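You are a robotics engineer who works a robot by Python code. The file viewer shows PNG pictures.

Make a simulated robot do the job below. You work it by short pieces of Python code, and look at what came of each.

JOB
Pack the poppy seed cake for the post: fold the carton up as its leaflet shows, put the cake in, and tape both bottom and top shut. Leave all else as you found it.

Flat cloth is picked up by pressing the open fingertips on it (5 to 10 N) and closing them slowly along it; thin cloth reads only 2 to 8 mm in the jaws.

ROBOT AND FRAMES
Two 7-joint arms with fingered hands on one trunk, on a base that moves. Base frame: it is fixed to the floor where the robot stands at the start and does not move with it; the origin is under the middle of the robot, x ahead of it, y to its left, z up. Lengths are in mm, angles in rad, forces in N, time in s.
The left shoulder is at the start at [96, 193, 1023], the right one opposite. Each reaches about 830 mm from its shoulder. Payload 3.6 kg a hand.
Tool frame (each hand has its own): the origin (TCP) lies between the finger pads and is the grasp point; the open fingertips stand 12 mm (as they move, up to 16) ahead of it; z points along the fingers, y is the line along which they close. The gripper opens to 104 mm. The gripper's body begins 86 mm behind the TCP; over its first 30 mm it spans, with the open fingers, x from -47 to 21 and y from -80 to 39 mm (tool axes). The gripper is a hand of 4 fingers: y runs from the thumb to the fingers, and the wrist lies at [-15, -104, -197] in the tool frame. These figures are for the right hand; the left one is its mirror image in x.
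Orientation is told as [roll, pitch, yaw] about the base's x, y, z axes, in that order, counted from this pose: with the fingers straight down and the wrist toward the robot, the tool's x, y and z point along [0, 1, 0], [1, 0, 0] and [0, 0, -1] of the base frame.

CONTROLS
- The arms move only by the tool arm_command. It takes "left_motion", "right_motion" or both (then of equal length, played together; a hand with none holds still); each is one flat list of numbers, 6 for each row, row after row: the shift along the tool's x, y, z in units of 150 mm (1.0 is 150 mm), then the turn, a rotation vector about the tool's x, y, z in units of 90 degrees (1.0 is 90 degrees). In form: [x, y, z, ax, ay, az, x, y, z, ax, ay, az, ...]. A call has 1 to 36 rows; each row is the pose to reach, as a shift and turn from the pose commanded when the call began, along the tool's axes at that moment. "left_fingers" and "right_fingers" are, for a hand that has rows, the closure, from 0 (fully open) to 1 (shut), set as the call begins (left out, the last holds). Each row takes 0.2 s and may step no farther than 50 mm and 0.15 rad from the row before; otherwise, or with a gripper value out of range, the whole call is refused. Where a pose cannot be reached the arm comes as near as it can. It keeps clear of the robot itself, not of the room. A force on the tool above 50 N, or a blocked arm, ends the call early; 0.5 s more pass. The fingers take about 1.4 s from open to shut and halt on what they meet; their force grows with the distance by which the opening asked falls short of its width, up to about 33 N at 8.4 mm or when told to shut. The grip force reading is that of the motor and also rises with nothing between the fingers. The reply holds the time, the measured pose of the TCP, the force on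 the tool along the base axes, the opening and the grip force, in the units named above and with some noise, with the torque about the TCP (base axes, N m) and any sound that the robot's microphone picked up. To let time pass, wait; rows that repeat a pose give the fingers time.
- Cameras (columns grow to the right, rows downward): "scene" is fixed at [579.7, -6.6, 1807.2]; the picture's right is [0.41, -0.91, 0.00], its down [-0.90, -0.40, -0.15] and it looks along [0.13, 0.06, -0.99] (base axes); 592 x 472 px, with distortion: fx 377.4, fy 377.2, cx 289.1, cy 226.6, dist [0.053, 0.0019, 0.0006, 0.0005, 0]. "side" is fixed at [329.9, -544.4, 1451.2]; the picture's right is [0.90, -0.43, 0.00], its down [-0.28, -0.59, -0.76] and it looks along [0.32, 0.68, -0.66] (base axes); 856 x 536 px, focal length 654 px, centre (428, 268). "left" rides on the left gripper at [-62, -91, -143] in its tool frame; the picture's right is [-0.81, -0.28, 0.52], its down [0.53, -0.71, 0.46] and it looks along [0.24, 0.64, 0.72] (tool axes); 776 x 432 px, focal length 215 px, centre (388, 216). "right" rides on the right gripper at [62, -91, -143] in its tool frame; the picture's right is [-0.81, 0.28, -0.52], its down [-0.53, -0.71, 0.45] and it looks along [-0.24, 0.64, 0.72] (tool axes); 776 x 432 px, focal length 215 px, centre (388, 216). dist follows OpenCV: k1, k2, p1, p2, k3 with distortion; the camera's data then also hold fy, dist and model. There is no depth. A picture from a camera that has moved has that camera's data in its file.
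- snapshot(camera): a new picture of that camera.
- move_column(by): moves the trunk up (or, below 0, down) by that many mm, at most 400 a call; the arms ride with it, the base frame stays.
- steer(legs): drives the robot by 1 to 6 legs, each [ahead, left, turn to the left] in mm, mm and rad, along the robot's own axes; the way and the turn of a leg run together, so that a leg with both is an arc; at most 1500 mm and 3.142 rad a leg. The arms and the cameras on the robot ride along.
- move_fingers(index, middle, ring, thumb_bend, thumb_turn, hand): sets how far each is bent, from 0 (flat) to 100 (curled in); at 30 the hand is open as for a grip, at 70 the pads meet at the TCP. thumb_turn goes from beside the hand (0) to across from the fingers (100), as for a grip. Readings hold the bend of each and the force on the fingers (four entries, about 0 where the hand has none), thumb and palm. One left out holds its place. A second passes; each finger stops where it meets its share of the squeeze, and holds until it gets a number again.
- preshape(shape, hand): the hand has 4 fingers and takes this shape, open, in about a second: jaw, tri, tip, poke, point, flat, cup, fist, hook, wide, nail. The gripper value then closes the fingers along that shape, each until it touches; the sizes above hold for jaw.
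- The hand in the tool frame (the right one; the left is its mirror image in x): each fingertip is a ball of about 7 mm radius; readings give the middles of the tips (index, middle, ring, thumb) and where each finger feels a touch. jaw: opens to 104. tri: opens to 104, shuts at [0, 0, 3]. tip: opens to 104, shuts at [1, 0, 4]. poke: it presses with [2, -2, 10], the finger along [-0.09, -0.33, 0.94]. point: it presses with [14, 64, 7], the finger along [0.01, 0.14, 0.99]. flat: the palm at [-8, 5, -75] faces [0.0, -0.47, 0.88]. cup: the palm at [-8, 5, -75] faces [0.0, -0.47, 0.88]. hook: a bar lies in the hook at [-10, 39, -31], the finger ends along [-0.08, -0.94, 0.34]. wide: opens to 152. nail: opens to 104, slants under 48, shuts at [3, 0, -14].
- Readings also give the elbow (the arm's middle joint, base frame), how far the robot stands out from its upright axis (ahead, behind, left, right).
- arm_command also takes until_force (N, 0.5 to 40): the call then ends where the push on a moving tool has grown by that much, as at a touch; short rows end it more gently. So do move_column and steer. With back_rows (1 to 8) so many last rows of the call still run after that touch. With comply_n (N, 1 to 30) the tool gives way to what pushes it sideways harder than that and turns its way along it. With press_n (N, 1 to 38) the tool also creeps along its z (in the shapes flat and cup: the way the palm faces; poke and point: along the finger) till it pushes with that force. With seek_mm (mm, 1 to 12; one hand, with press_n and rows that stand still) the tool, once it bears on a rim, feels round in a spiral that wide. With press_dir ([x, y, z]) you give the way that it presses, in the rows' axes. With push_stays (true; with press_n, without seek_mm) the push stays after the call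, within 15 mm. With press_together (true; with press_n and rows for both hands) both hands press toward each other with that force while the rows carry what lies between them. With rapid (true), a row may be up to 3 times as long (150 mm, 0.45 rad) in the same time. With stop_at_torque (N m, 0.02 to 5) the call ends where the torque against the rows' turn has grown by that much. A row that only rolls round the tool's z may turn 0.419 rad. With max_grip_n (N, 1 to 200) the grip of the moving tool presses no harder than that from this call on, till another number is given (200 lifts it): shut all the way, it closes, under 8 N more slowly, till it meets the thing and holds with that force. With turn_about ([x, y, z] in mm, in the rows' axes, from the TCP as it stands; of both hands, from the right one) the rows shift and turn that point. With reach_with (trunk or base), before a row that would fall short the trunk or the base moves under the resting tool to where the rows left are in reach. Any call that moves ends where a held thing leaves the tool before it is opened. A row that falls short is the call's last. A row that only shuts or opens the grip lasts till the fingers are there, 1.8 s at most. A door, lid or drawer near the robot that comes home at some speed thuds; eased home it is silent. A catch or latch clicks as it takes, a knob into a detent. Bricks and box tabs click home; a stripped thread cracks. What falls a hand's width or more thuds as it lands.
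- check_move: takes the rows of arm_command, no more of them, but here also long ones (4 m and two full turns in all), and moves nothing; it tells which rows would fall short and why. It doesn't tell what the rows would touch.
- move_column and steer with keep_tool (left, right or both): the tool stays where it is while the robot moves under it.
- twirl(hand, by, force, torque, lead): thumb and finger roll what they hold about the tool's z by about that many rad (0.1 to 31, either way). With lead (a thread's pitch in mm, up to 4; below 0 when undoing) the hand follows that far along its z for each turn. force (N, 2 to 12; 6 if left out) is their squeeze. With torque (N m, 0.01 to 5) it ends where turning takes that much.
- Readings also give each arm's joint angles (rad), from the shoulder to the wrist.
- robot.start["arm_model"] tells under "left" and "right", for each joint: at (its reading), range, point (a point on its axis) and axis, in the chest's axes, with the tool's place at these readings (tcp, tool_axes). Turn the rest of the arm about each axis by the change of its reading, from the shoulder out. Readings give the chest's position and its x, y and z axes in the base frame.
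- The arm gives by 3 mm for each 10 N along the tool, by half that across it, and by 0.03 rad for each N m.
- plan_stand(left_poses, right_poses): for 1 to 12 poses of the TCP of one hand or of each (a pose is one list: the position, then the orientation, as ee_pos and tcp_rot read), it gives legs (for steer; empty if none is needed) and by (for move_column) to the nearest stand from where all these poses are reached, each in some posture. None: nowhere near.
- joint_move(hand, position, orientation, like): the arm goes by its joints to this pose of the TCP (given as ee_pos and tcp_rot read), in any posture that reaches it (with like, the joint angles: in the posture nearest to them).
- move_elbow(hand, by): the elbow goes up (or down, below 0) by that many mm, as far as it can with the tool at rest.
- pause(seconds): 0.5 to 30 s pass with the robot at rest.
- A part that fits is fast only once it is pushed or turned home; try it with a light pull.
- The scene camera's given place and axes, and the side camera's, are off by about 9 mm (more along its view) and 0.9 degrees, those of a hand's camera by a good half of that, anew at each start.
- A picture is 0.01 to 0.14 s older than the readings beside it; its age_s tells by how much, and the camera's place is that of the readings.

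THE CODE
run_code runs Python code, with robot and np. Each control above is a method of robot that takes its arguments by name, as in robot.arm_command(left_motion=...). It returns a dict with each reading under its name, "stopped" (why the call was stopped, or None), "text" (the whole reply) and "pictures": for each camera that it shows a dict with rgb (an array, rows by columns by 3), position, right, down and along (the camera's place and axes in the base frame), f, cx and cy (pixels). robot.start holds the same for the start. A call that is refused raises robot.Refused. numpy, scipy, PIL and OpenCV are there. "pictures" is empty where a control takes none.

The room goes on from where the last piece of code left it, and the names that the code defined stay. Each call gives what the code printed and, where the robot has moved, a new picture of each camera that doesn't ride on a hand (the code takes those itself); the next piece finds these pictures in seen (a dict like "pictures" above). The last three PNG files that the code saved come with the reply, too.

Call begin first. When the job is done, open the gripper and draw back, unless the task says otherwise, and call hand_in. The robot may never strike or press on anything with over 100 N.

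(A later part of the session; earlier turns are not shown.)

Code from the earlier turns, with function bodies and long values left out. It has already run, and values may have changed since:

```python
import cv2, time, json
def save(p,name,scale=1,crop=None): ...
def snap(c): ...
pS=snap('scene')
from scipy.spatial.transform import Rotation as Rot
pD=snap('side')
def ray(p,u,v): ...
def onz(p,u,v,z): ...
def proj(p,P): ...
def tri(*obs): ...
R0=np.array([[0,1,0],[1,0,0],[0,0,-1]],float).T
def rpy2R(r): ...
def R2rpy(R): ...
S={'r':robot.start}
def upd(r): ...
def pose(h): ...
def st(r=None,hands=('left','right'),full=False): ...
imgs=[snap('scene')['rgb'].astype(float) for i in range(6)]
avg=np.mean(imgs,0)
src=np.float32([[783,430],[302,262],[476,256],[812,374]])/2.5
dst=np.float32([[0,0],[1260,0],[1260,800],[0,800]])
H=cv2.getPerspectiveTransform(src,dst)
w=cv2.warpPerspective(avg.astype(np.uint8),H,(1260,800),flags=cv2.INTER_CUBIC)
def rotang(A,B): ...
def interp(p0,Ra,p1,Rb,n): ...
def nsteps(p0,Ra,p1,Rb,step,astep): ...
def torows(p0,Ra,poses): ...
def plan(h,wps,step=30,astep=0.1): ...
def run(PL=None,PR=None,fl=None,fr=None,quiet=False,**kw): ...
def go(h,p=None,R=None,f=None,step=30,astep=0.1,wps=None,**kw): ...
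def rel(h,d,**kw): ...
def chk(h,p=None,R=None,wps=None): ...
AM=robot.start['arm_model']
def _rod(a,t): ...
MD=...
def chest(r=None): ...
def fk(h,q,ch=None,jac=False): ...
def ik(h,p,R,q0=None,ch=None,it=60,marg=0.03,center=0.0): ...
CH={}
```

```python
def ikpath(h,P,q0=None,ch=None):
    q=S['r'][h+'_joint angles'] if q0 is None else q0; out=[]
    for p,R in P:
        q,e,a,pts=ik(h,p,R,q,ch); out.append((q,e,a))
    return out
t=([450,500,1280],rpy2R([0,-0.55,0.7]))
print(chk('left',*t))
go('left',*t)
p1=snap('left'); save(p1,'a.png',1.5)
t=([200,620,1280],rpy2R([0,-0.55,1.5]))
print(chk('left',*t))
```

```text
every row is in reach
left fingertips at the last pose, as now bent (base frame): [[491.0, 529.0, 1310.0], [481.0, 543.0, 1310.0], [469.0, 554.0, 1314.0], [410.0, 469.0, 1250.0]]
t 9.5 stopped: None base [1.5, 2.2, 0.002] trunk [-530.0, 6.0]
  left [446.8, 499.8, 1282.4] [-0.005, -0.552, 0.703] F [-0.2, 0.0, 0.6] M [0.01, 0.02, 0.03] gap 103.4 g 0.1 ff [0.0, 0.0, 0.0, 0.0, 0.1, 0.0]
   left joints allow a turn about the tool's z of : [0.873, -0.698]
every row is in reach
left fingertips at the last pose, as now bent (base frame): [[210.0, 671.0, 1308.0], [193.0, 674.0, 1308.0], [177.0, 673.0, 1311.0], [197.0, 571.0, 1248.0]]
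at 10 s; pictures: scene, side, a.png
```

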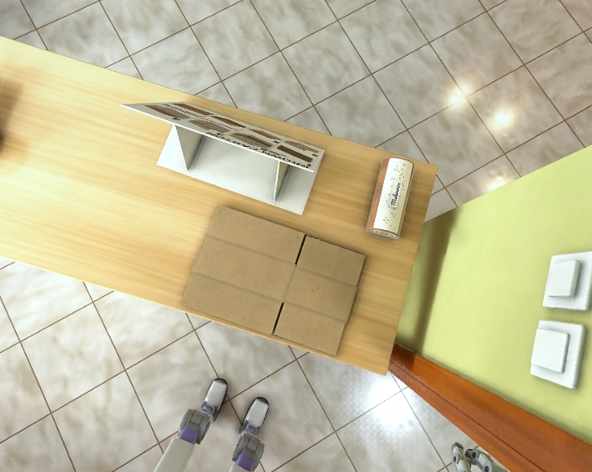

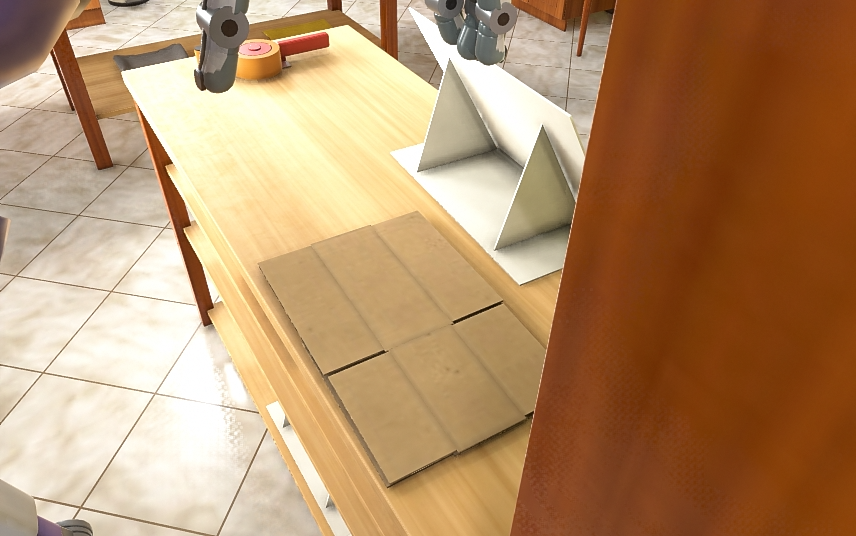

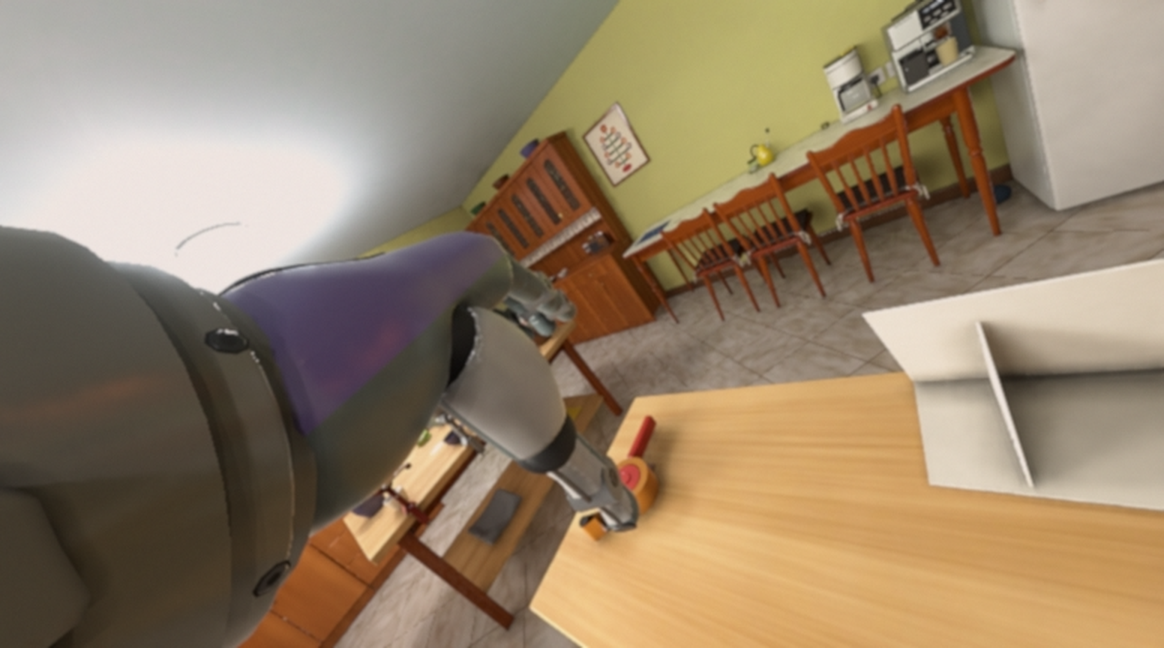

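```python
go('left',*t)
p2=snap('left'); save(p2,'a.png',1.5)
t=([0,640,1280],rpy2R([0,-0.45,2.2]))
c=chk('left',*t); print(c)
if c.startswith('every'):
    go('left',*t)
    p3=snap('left'); save(p3,'b.png',1.5)
```

```text
t 12.0 stopped: None base [1.5, 2.2, 0.002] trunk [-530.0, 6.0]
  left [201.4, 619.7, 1281.8] [0.001, -0.544, 1.502] F [0.8, 0.1, 0.4] M [-0.03, -0.02, 0.02] gap 103.4 g 0.0 ff [0.1, 0.0, 0.0, 0.0, 0.0, 0.1]
   left joints allow a turn about the tool's z of : [1.047, -1.396]
every row is in reach
left fingertips at the last pose, as now bent (base frame): [[-27.0, 688.0, 1301.0], [-42.0, 679.0, 1300.0], [-54.0, 669.0, 1304.0], [30.0, 599.0, 1251.0]]
t 14.2 stopped: None base [1.5, 2.2, 0.002] trunk [-530.0, 6.0]
  left [-1.1, 640.7, 1280.5] [-0.007, -0.452, 2.205] F [-0.1, -0.7, -0.1] M [0.03, 0.02, -0.01] gap 103.4 g 0.1 ff [0.0, 0.1, 0.1, 0.0, 0.1, 0.0]
   left joints allow a turn about the tool's z of : [4.538, -1.222]
at 14 s; pictures: scene, side, a.png, b.png
```

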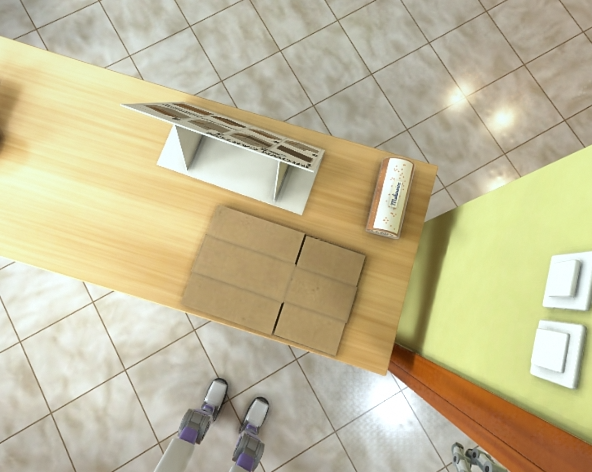

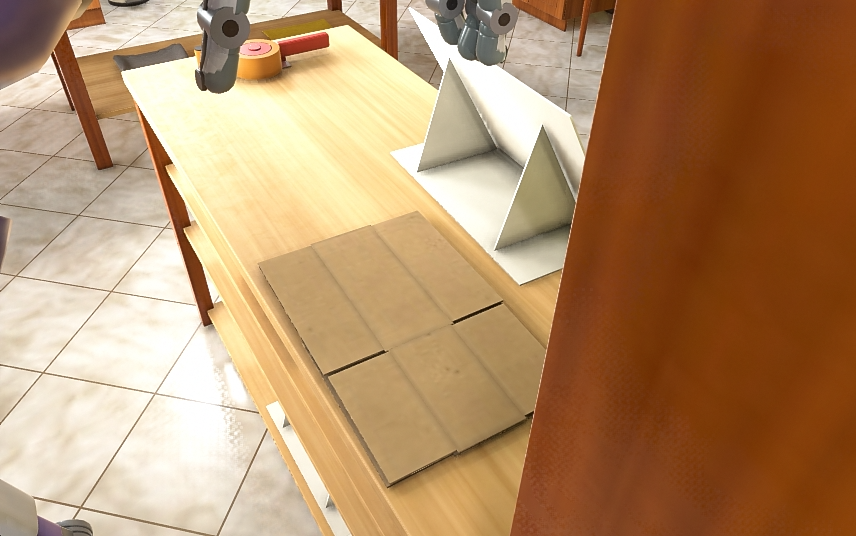

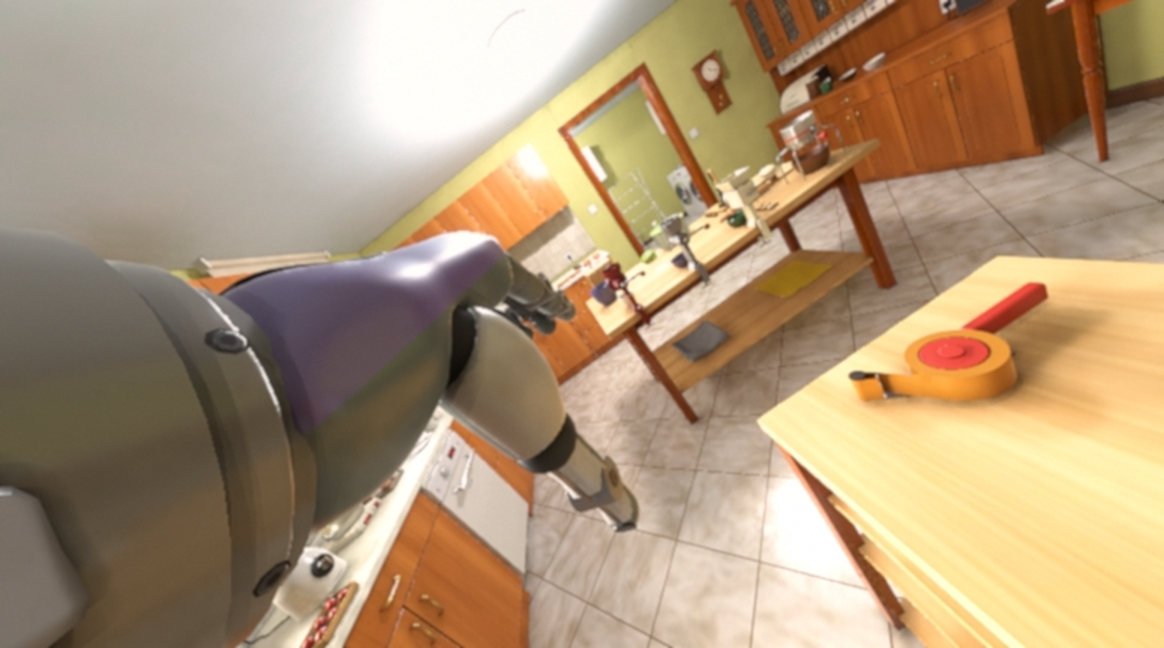

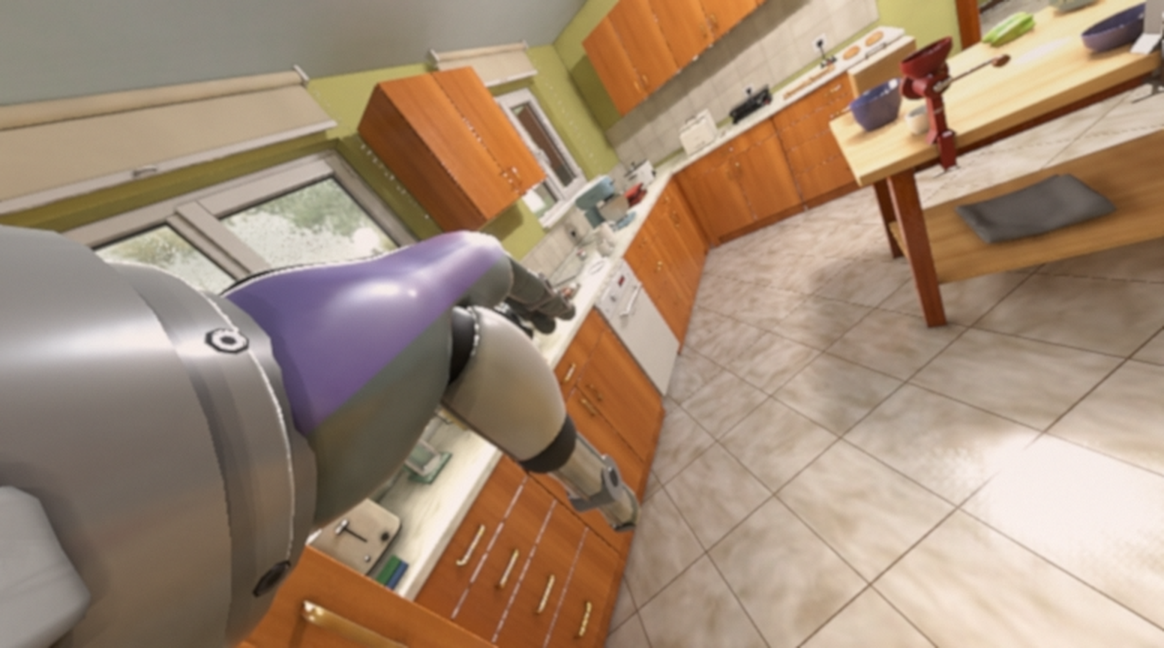

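```python
def projN(p,P):
    P=P-p['position']; X=P@np.array([p['right'],p['down'],p['along']]).T
    z=X[...,2]; z=np.where(z<1,np.nan,z); x=X[...,0]/z; y=X[...,1]/z
    if 'dist' in p:
        k1,k2,p1_,p2_,k3=p['dist']; r2=x*x+y*y; f=1+k1*r2+k2*r2*r2
        x,y=x*f+2*p1_*x*y+p2_*(r2+2*x*x), y*f+p1_*(r2+2*y*y)+2*p2_*x*y
    return np.nan_to_num(p['cx']+p['f']*x,nan=-10).astype(np.float32),np.nan_to_num(p['cy']+p.get('fy',p['f'])*y,nan=-10).astype(np.float32)
def topview(p,z,xr,yr,mmpp,grid=None,yaw=0):
    xs=np.arange(xr[1],xr[0],-mmpp); ys=np.arange(yr[1],yr[0],-mmpp)
    X,Y=np.meshgrid(xs,ys,indexing='ij'); c,s=np.cos(yaw),np.sin(yaw)
    P=np.stack([c*X-s*Y,s*X+c*Y,np.full_like(X,z,dtype=float)],-1)
    u,v=projN(p,P); im=cv2.remap(p['rgb'].astype(np.uint8),u,v,cv2.INTER_CUBIC)
    if grid:
        im=im.copy()
        for x in np.arange(np.ceil(xr[0]/grid)*grid,xr[1],grid):
            r_=int(round((xr[1]-x)/mmpp)); im[min(r_,im.shape[0]-1),::3]=(0,0,255); cv2.putText(im,str(int(x)),(2,r_-2),0,0.4,(0,0,255),1)
        for y in np.arange(np.ceil(yr[0]/grid)*grid,yr[1],grid):
            c_=int(round((yr[1]-y)/mmpp)); im[::3,min(c_,im.shape[1]-1)]=(0,0,255); cv2.putText(im,str(int(y)),(c_+2,12),0,0.4,(0,0,255),1)
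    return im
ims=[topview(p,0,(-1500,3500),(-1000,3500),8,500) for p in (p1,p2,p3)]
save(np.hstack(ims),'a.png')
print('table FL',onz(p2,757/1.5,422/1.5,812),'BL',onz(p2,1000/1.5,256/1.5,812),onz(pD,121,71,812),onz(pD,348,25,812))
print('island legs',onz(p2,693/1.5,420/1.5,0),onz(p2,885/1.5,288/1.5,0),'top',tri((p2,608/1.5,337/1.5),(p3,860/1.5,186/1.5)))
print('island grinder',tri((p2,640/1.5,325/1.5),(p3,947/1.5,168/1.5)))
print('counter',onz(p3,665/1.5,410/1.5,0),onz(p3,612/1.5,630/1.5,0))
```

```text
table FL [ 314.641 1004.735  812.   ] BL [ 864.958 1068.041  812.   ] [ 307.84  1040.245  812.   ] [ 872.477 1081.462  812.   ]
island legs [ 131.799 2052.699    0.   ] [1423.118 2192.2      0.   ] top (array([  64.3, 1757.9,  845.4]), [5.0, 5.0])
island grinder (array([ 214.8, 1576.3,  890.1]), [0.4, 0.4])
counter [-1010.138  1564.821     0.   ] [-873.482  549.838    0.   ]
at 14 s; pictures: a.png
```

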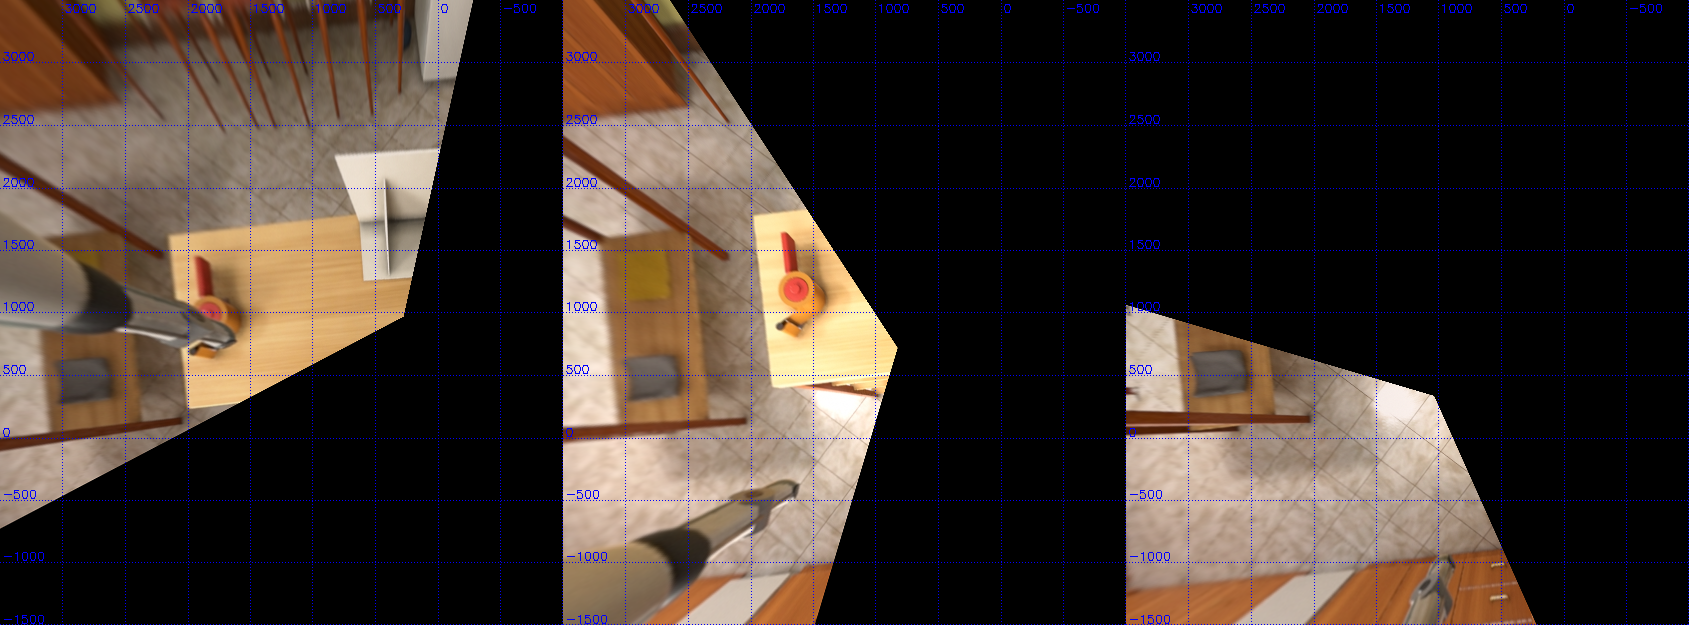

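```python
for h in ('left','right'):
    for q in ([0,0,0,0.04,0,0,0],[0.1,0.15,0,2.1,0,-1.0,0],[0.1,0.15,0,2.1,0,1.0,0]):
        p,R,pts=fk(h,q); print(h,q,p.round(),R2rpy(R),pts[3].round(),pts[5].round())
```

```text
left [0, 0, 0, 0.04, 0, 0, 0] [-127.  178.  497.] [ 0.     0.754 -0.   ] [ -8. 193. 995.] [-68. 193. 712.]
left [0.1, 0.15, 0, 2.1, 0, -1.0, 0] [466. 226. 964.] [ 0.163 -0.401 -0.071] [ 23. 239. 999.] [ 292.  221. 1105.]
left [0.1, 0.15, 0, 2.1, 0, 1.0, 0] [ 347.  174. 1316.] [ 2.941 -0.726 -3.015] [ 23. 239. 999.] [ 292.  221. 1105.]
right [0, 0, 0, 0.04, 0, 0, 0] [-127. -177.  497.] [0.    0.754 0.   ] [  -8. -192.  995.] [ -68. -192.  712.]
right [0.1, 0.15, 0, 2.1, 0, -1.0, 0] [ 466. -226.  964.] [-0.163 -0.401  0.071] [  23. -239.  999.] [ 292. -221. 1105.]
right [0.1, 0.15, 0, 2.1, 0, 1.0, 0] [ 347. -174. 1316.] [-2.941 -0.726  3.015] [  23. -239.  999.] [ 292. -221. 1105.]
at 14 s; pictures: none, as the robot has not moved
```

```python
print(onz(p3,305/1.5,545/1.5,900),onz(p3,305/1.5,545/1.5,1100),onz(p3,480/1.5,640/1.5,900))
r=upd(robot.steer(legs=[[-80,120,0.114]])); st(r)
def jm(h,q,quiet=False):
    p,R,_=fk(h,q)
    r=upd(robot.joint_move(hand=h,position=[float(x) for x in p],orientation=[float(x) for x in R2rpy(R)],like=[float(x) for x in q]))
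    if not quiet: st(r,[h],True)
    return r
QT=[0.0,0.12,0,2.35,0,-1.1,0]
print(fk('right',QT)[0])
jm('right',QT); jm('left',QT)
print(S['r']['stands out'])
save(snap('right'),'a.png',1.5)
```

```text
[-1658.889   212.819   900.   ] [-896.232  360.716 1100.   ] [-440.231  445.862  900.   ]
t 16.5 stopped: None base [-87.4, 117.3, 0.115] trunk [-530.0, 6.0]
  left [-161.5, 753.3, 1279.6] [-0.008, -0.453, 2.32] F [0.1, 0.2, -0.3] M [-0.01, 0.02, 0.0] gap 103.4 g 0.1 ff [0.1, 0.0, 0.0, 0.1, 0.1, 0.1]
  right [368.0, -93.8, 1326.4] [0.001, 0.0, 0.118] F [0.3, -0.9, 0.2] M [0.0, -0.01, 0.0] gap 103.6 g 0.1 ff [0.0, 0.0, 0.0, 0.1, 0.0, 0.0]
[ 356.185  -38.896 1009.712]
t 19.9 stopped: None base [-87.4, 117.3, 0.115] trunk [-530.0, 6.0]
  right [356.5, -38.7, 1008.6] [-0.127, -0.45, 0.19] F [-0.8, 0.0, 0.1] M [-0.03, 0.0, -0.02] gap 103.6 g 0.1 ff [0.0, 0.0, 0.0, 0.0, 0.1, 0.0]
     q [0.0, 0.124, 0.0, 2.346, 0.005, -1.1, 0.005] elbow [-69.1, -114.1, 997.8] tips [[5.8, 58.5, 2.5], [-11.3, 59.2, 3.6], [-28.3, 59.5, 0.5], [-0.3, -59.4, 1.9]] [30.0, 30.0, 30.0, 30.0, 97.0]
t 24.4 stopped: None base [-87.5, 117.3, 0.115] trunk [-530.0, 6.0]
  left [307.0, 370.3, 1010.2] [0.132, -0.453, 0.037] F [0.0, 0.3, -0.2] M [0.04, 0.02, 0.02] gap 103.4 g 0.1 ff [0.1, 0.0, 0.0, 0.1, 0.0, 0.0]
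     q [0.0, 0.133, 0.0, 2.354, 0.005, -1.103, 0.01] elbow [-122.2, 347.5, 995.4] tips [[-6.5, 58.9, 2.7], [10.8, 58.9, 4.3], [27.6, 60.3, 0.1], [0.5, -58.8, 2.3]] [30.0, 30.0, 30.0, 30.0, 97.0]
[487.0, 260.0, 290.0, 288.0]
at 24 s; pictures: scene, side, a.png
```

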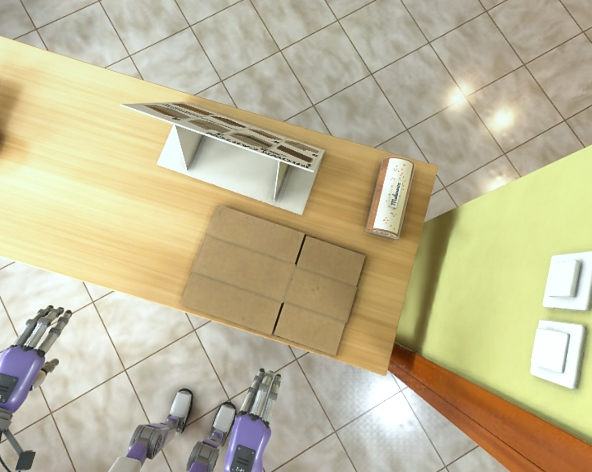

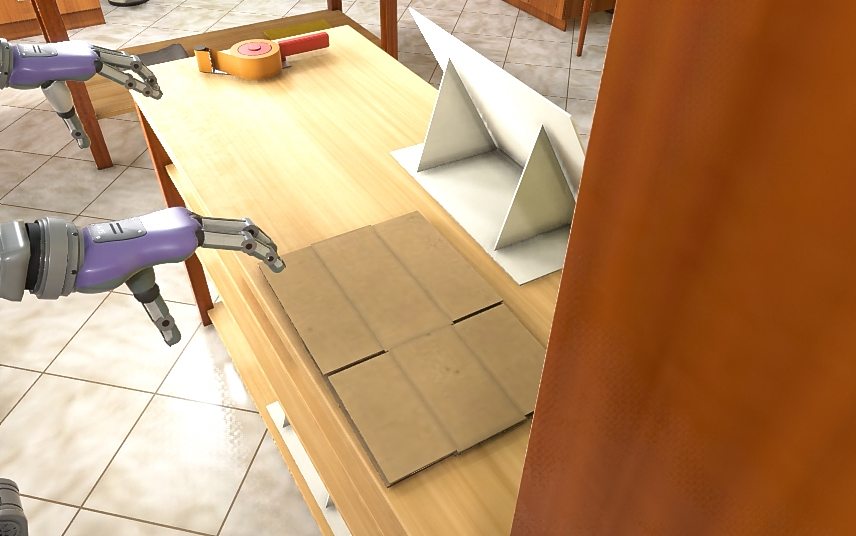

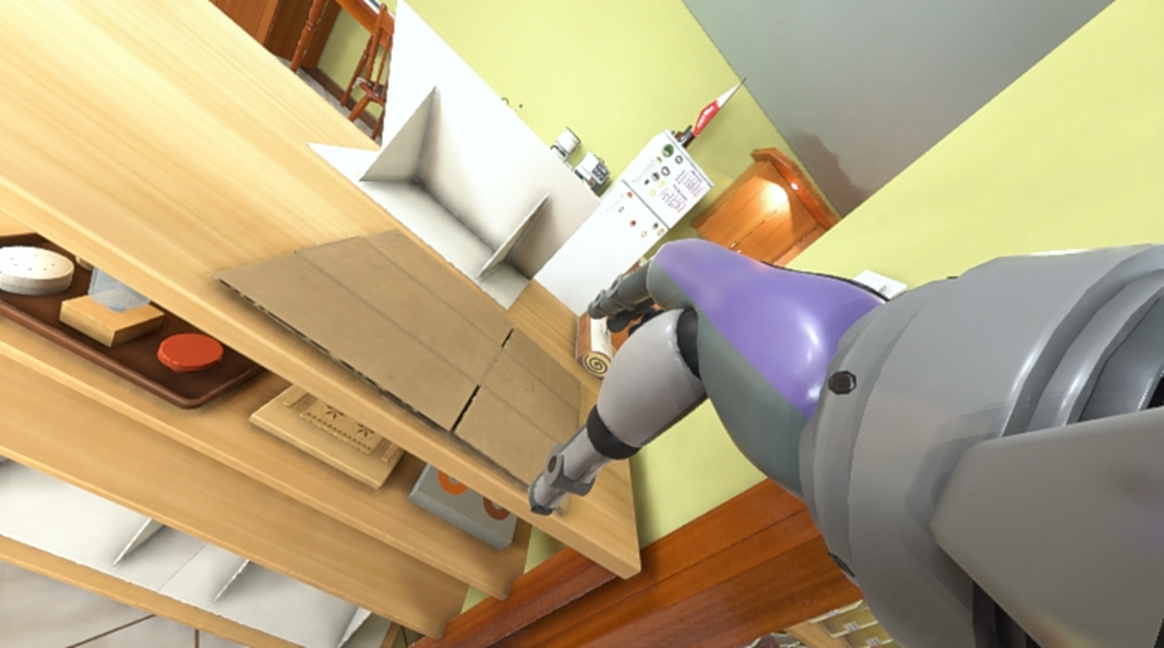

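```python
TY=0.114
def RZ(a): return Rot.from_euler('z',a).as_matrix()
RT=RZ(TY)
def T2W(p): return RT@np.array(p,float)
def W2T(p): return RT.T@np.array(p,float)
def baseT():
    b=S['r']['robot x, y, heading']; p=W2T([b[0],b[1],0]); return np.array([p[0],p[1],b[2]-TY])
def drive(X,Y,a=0,**kw):
    b=baseT(); d=RZ(-b[2])@np.array([X-b[0],Y-b[1],0]); da=(a-b[2]+np.pi)%(2*np.pi)-np.pi
    legs=[]
    if np.linalg.norm(d)>2: legs.append([float(d[0]),float(d[1]),0.])
    if abs(da)>0.004: legs.append([0.,0.,float(da)])
    if not legs: return S['r']
    r=upd(robot.steer(legs=legs,**kw)); print('drive',r['stopped'],baseT()); return r
drive(-75,800)
g1=snap('right'); g1l=snap('left')
drive(-75,1460)
g2=snap('right'); g2l=snap('left')
save(g1,'a.png',1.5); save(g2,'b.png',1.5); save(g2l,'c.png',1.5)
```

```text
drive None [-75.57  808.947   0.004]
drive None [ -78.411 1465.432    0.003]
at 37 s; pictures: scene, side, a.png, b.png, c.png
```

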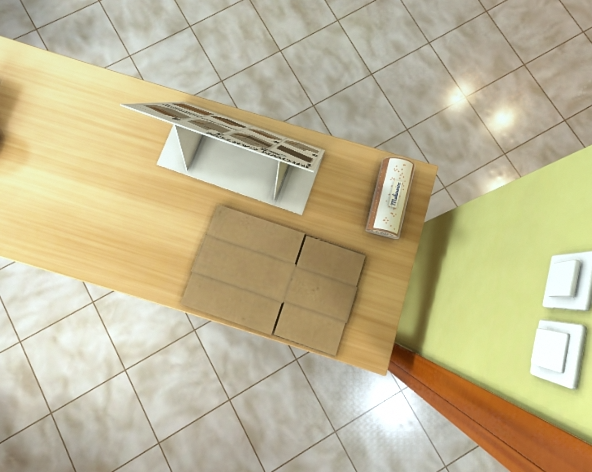

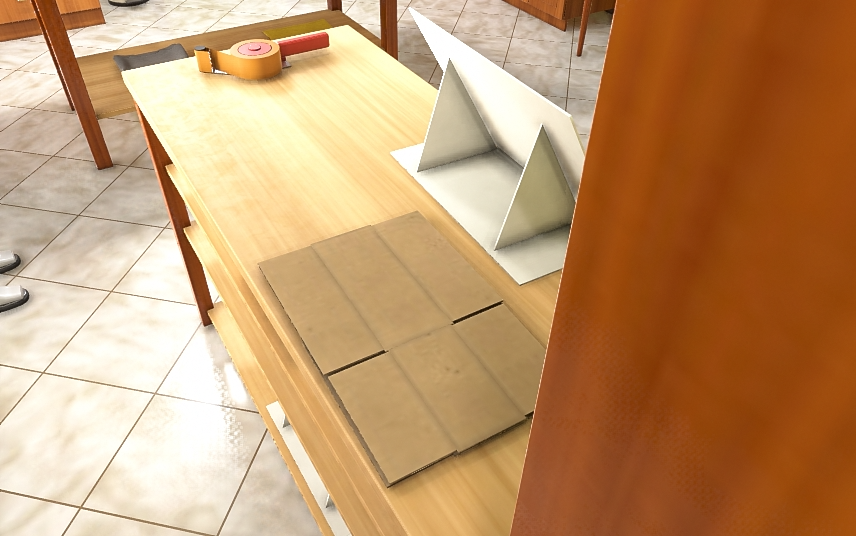

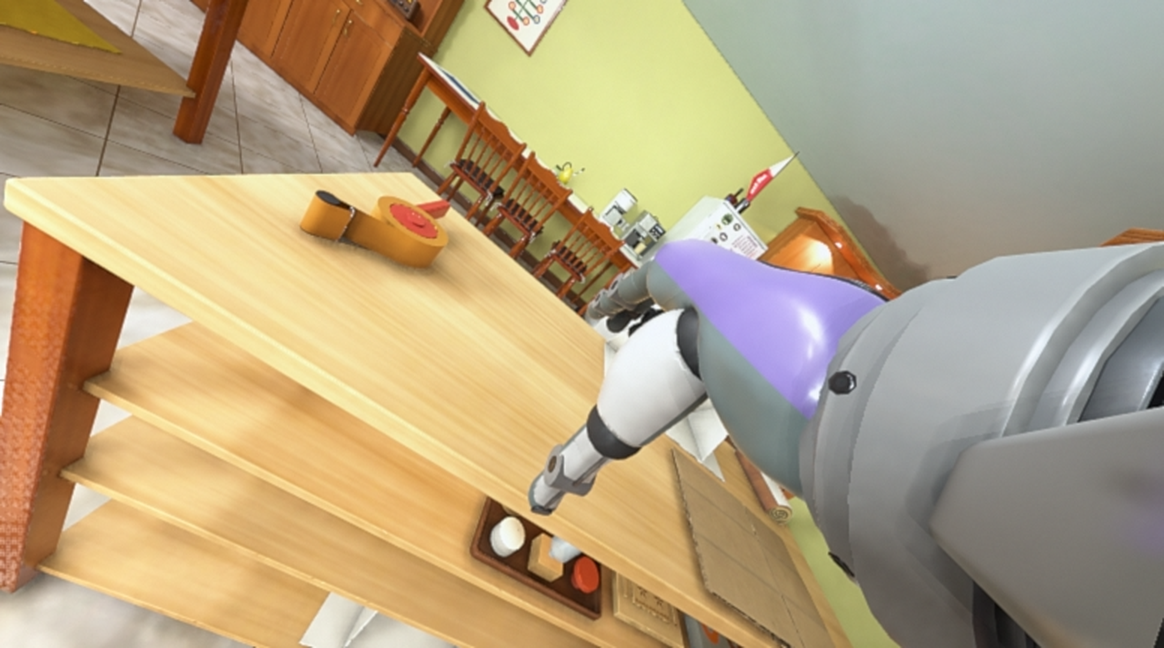

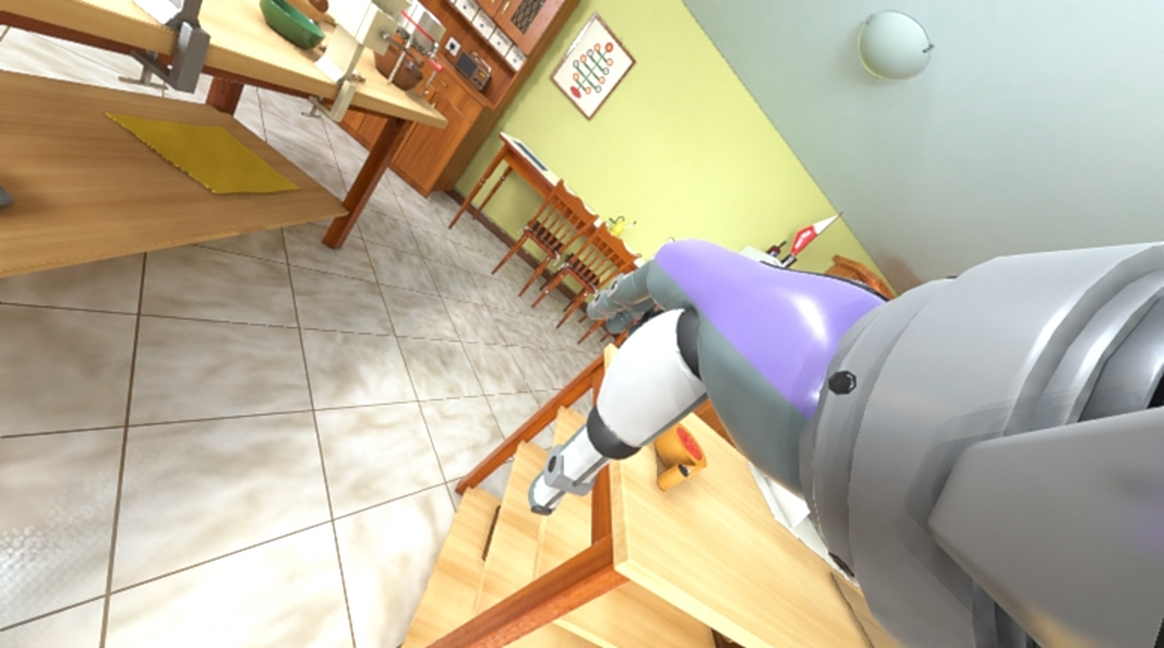

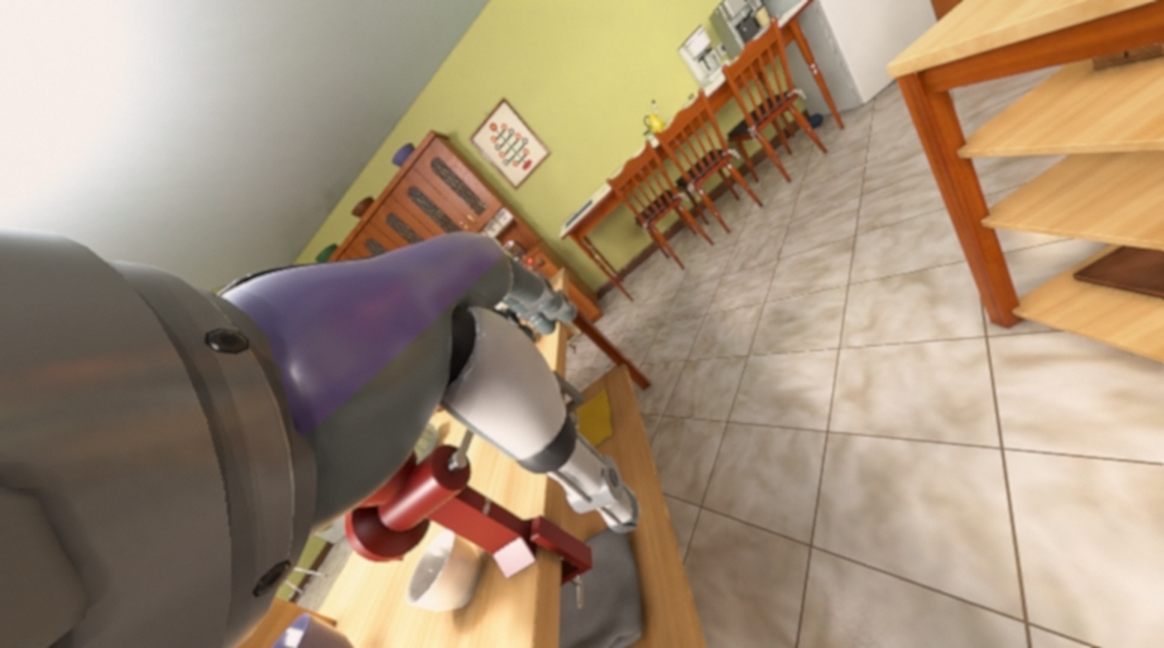

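```python
def triT(*o):
    X,e=tri(*o); return W2T(X).round(1),e
s=1/1.5
print('island far corner',triT((g2,447*s,122*s),(p2,878*s,143*s)))
print('grinder clamp bottom',triT((g2l,590*s,560*s),(p3,952*s,166*s),(p2,645*s,325*s)))
print('grinder hopper',triT((g2l,385*s,520*s),(p3,925*s,55*s),(p2,612*s,270*s)))
print('grey clamp',triT((g2,180*s,90*s),(p2,705*s,281*s)))
print('table BL',triT((g2l,888*s,68*s),(g2,610*s,346*s),(g1,410*s,173*s)))
print('table FL',triT((g2,628*s,560*s),(g1,8*s,180*s),(p2,757*s,422*s)))
print('chair legs',W2T(onz(g2l,762*s,207*s,0)),W2T(onz(g2l,790*s,181*s,0)),W2T(onz(g2l,826*s,153*s,0)), 'fridge',W2T(onz(g2l,866*s,103*s,0)))
```

```text
island far corner (array([1777.1, 1906.7,  787.5]), [14.9, 14.9])
grinder clamp bottom (array([ 459.1, 1909.8,  719.9]), [6.6, 16.0, 17.0])
grinder hopper (array([ 482.4, 2063.3,  990.9]), [32.1, 18.5, 15.6])
grey clamp (array([ 787.9, 1877. ,  736.7]), [0.9, 0.9])
table BL (array([1010.4,  984.6,  792.6]), [6.1, 3.0, 7.5])
table FL (array([440.5, 985.5, 795.1]), [5.2, 5.5, 10.1])
chair legs [2590.858  760.888    0.   ] [2632.637  513.287    0.   ] [2614.487  257.538    0.   ] fridge [2842.342 -214.509    0.   ]
at 37 s; pictures: none, as the robot has not moved
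```

```python
drive(-75,1410)
drive(750,1400)
drive(1650,1350)
if not S['r']['stopped']:
    drive(1650,1350,-np.pi/2)
    a=snap('right'); b=snap('left'); save(a,'a.png',1.5); save(b,'b.png',1.5)
```

```text
drive None [ -70.623 1406.865    0.001]
drive None [ 744.431 1403.026    0.009]
drive None [1641.178 1354.905    0.01 ]
drive None [1644.694 1349.571   -1.593]
at 53 s; pictures: scene, side, a.png, b.png
```

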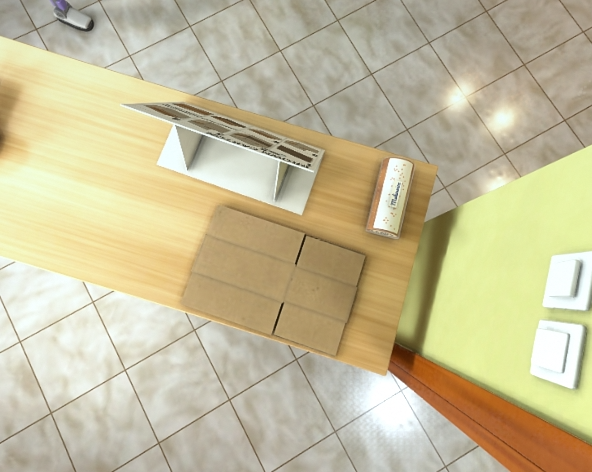

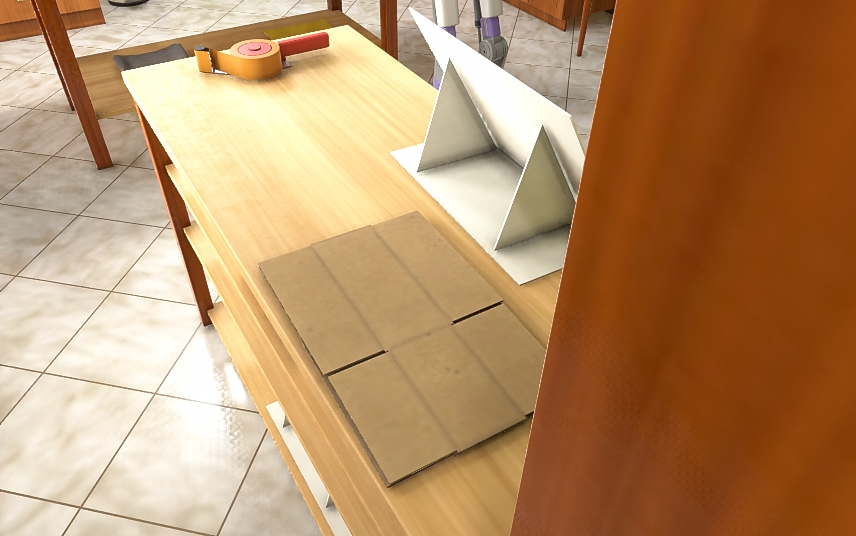

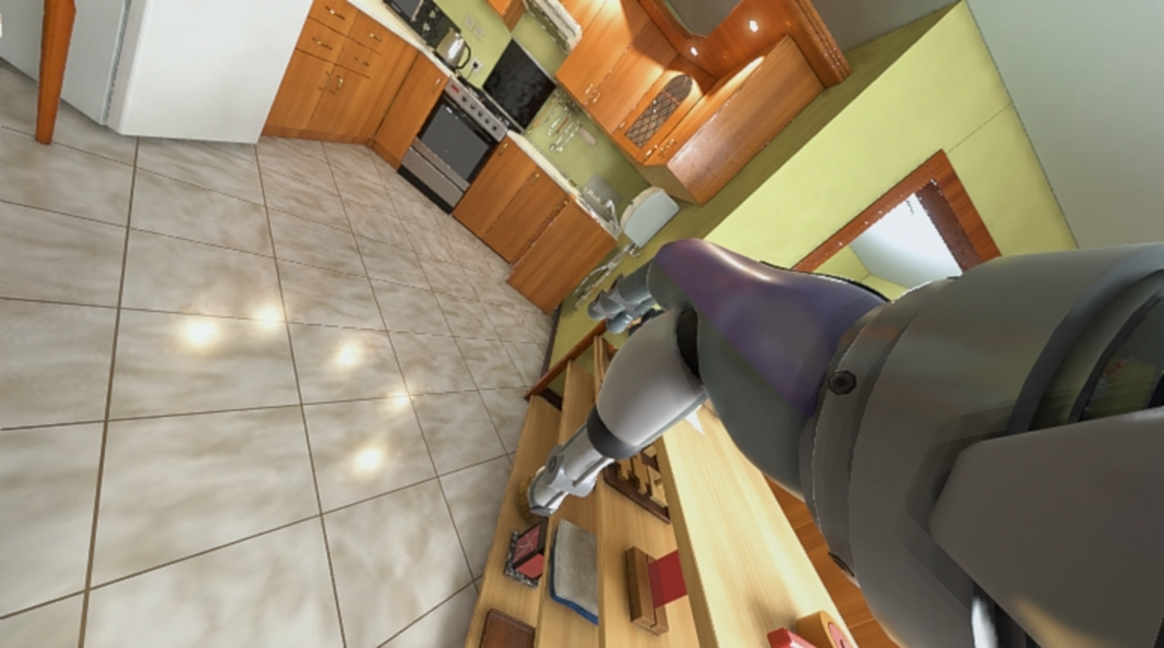

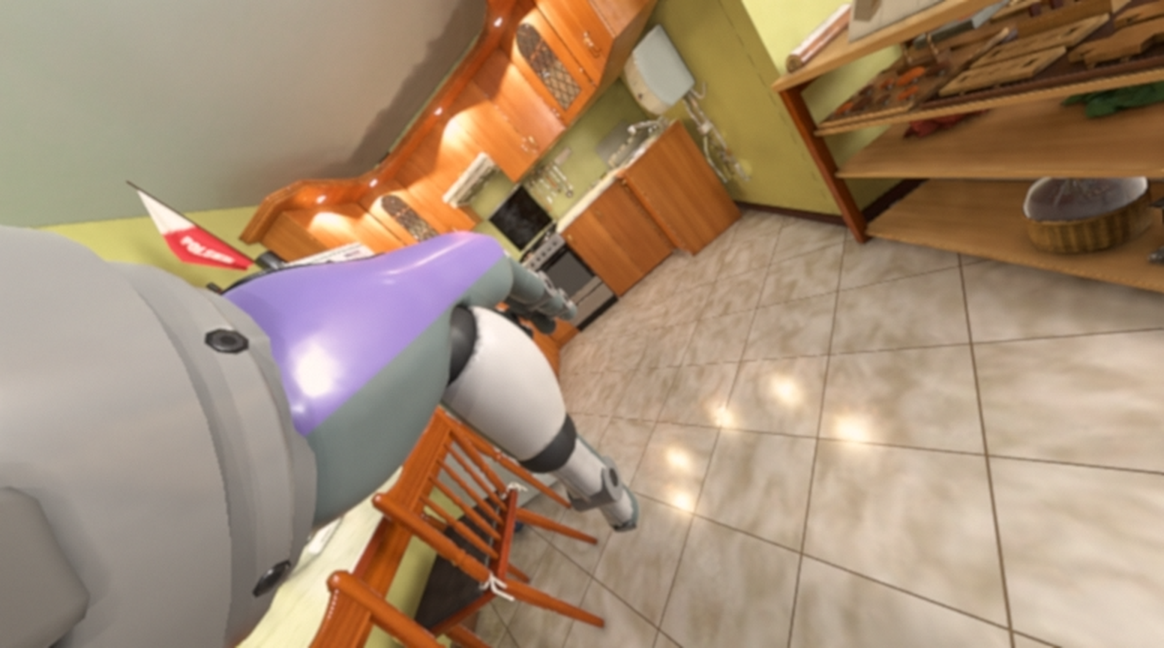

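```python
drive(1600,150,-np.pi/2)
drive(1600,150,np.pi)
drive(1480,120,np.pi)
a=snap('right'); save(a,'a.png',2)
print(W2T(a['position']))
```

```text
drive None [1604.012  170.545   -1.576]
drive None [1602.597  153.798   -3.147]
drive None [1480.84   118.922   -3.139]
[1202.374  251.156 1091.6  ]
at 65 s; pictures: scene, side, a.png
```

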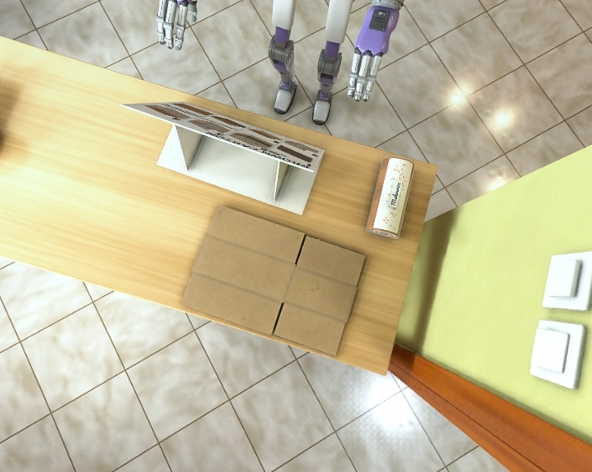

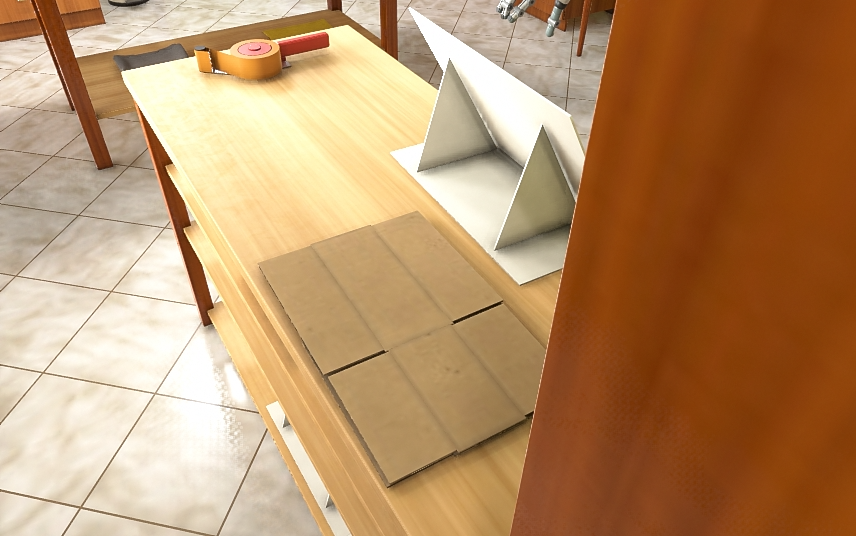

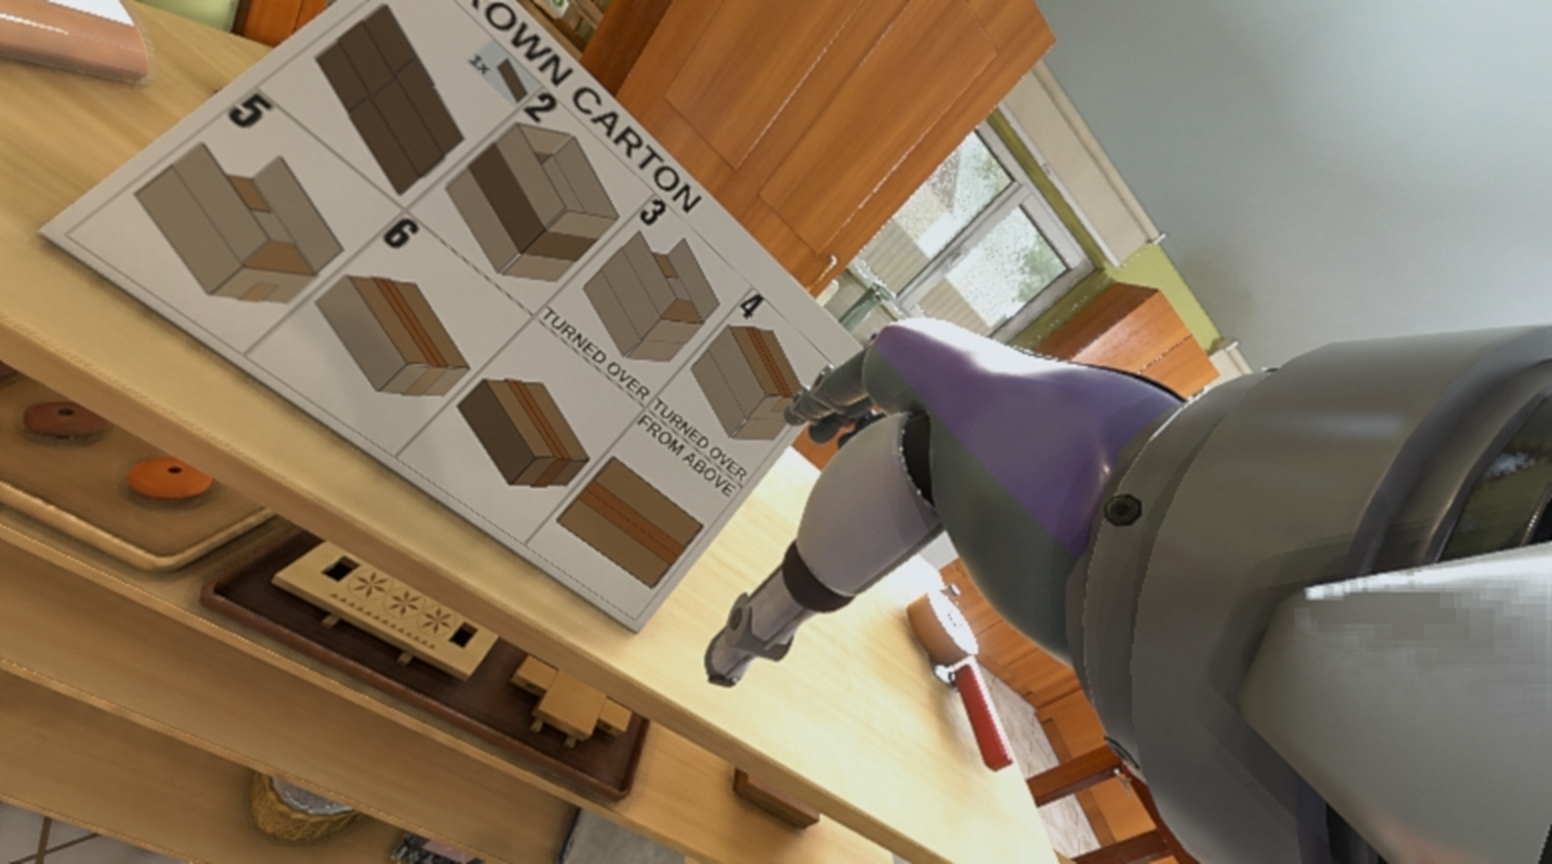

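```python
def planeview(p,O,U,V,w,h,mmpp):
    a_=np.arange(0,w,mmpp); b_=np.arange(0,h,mmpp); A,B=np.meshgrid(a_,b_)
    P=O+A[...,None]*U+B[...,None]*V
    u,v=projN(p,P); return cv2.remap(p['rgb'].astype(np.uint8),u,v,cv2.INTER_CUBIC)
BL=tri((a,39/2,233/2),(pS,812/2.5,374/2.5)); BR=tri((a,636/2,633/2),(pS,470/2.5,256/2.5)); print(BL,BR)
TL=np.array([802.2,38.7,1064.4]);TR=np.array([770.5,454.1,1070.9])
U=(TR-TL)/np.linalg.norm(TR-TL); V=BL[0]-TL; V=V-U*(V@U); hh=np.linalg.norm(V); V/=hh
drive(1410,30,np.pi)
def snapavg(c,n=4):
    ps=[snap(c) for i in range(n)]; p=dict(ps[-1]); p['rgb']=np.mean([x['rgb'].astype(float) for x in ps],0).astype(np.uint8); return p
robot.pause(seconds=0.5)
a1=snapavg('right')
drive(1410,170,np.pi); robot.pause(seconds=0.5)
a2=snapavg('right')
save(planeview(a1,TL-10*U-10*V,U,V,440,hh+20,0.28),'a.png')
save(planeview(a2,TL-10*U-10*V,U,V,440,hh+20,0.28),'b.png')
```

```text
(array([953.6,  50.6, 805.7]), [1.0, 1.0]) (array([924.5, 460.9, 800.4]), [3.1, 3.1])
drive None [1408.352   26.467   -3.133]
drive None [1412.27   164.417   -3.145]
at 70 s; pictures: scene, side, a.png, b.png
```

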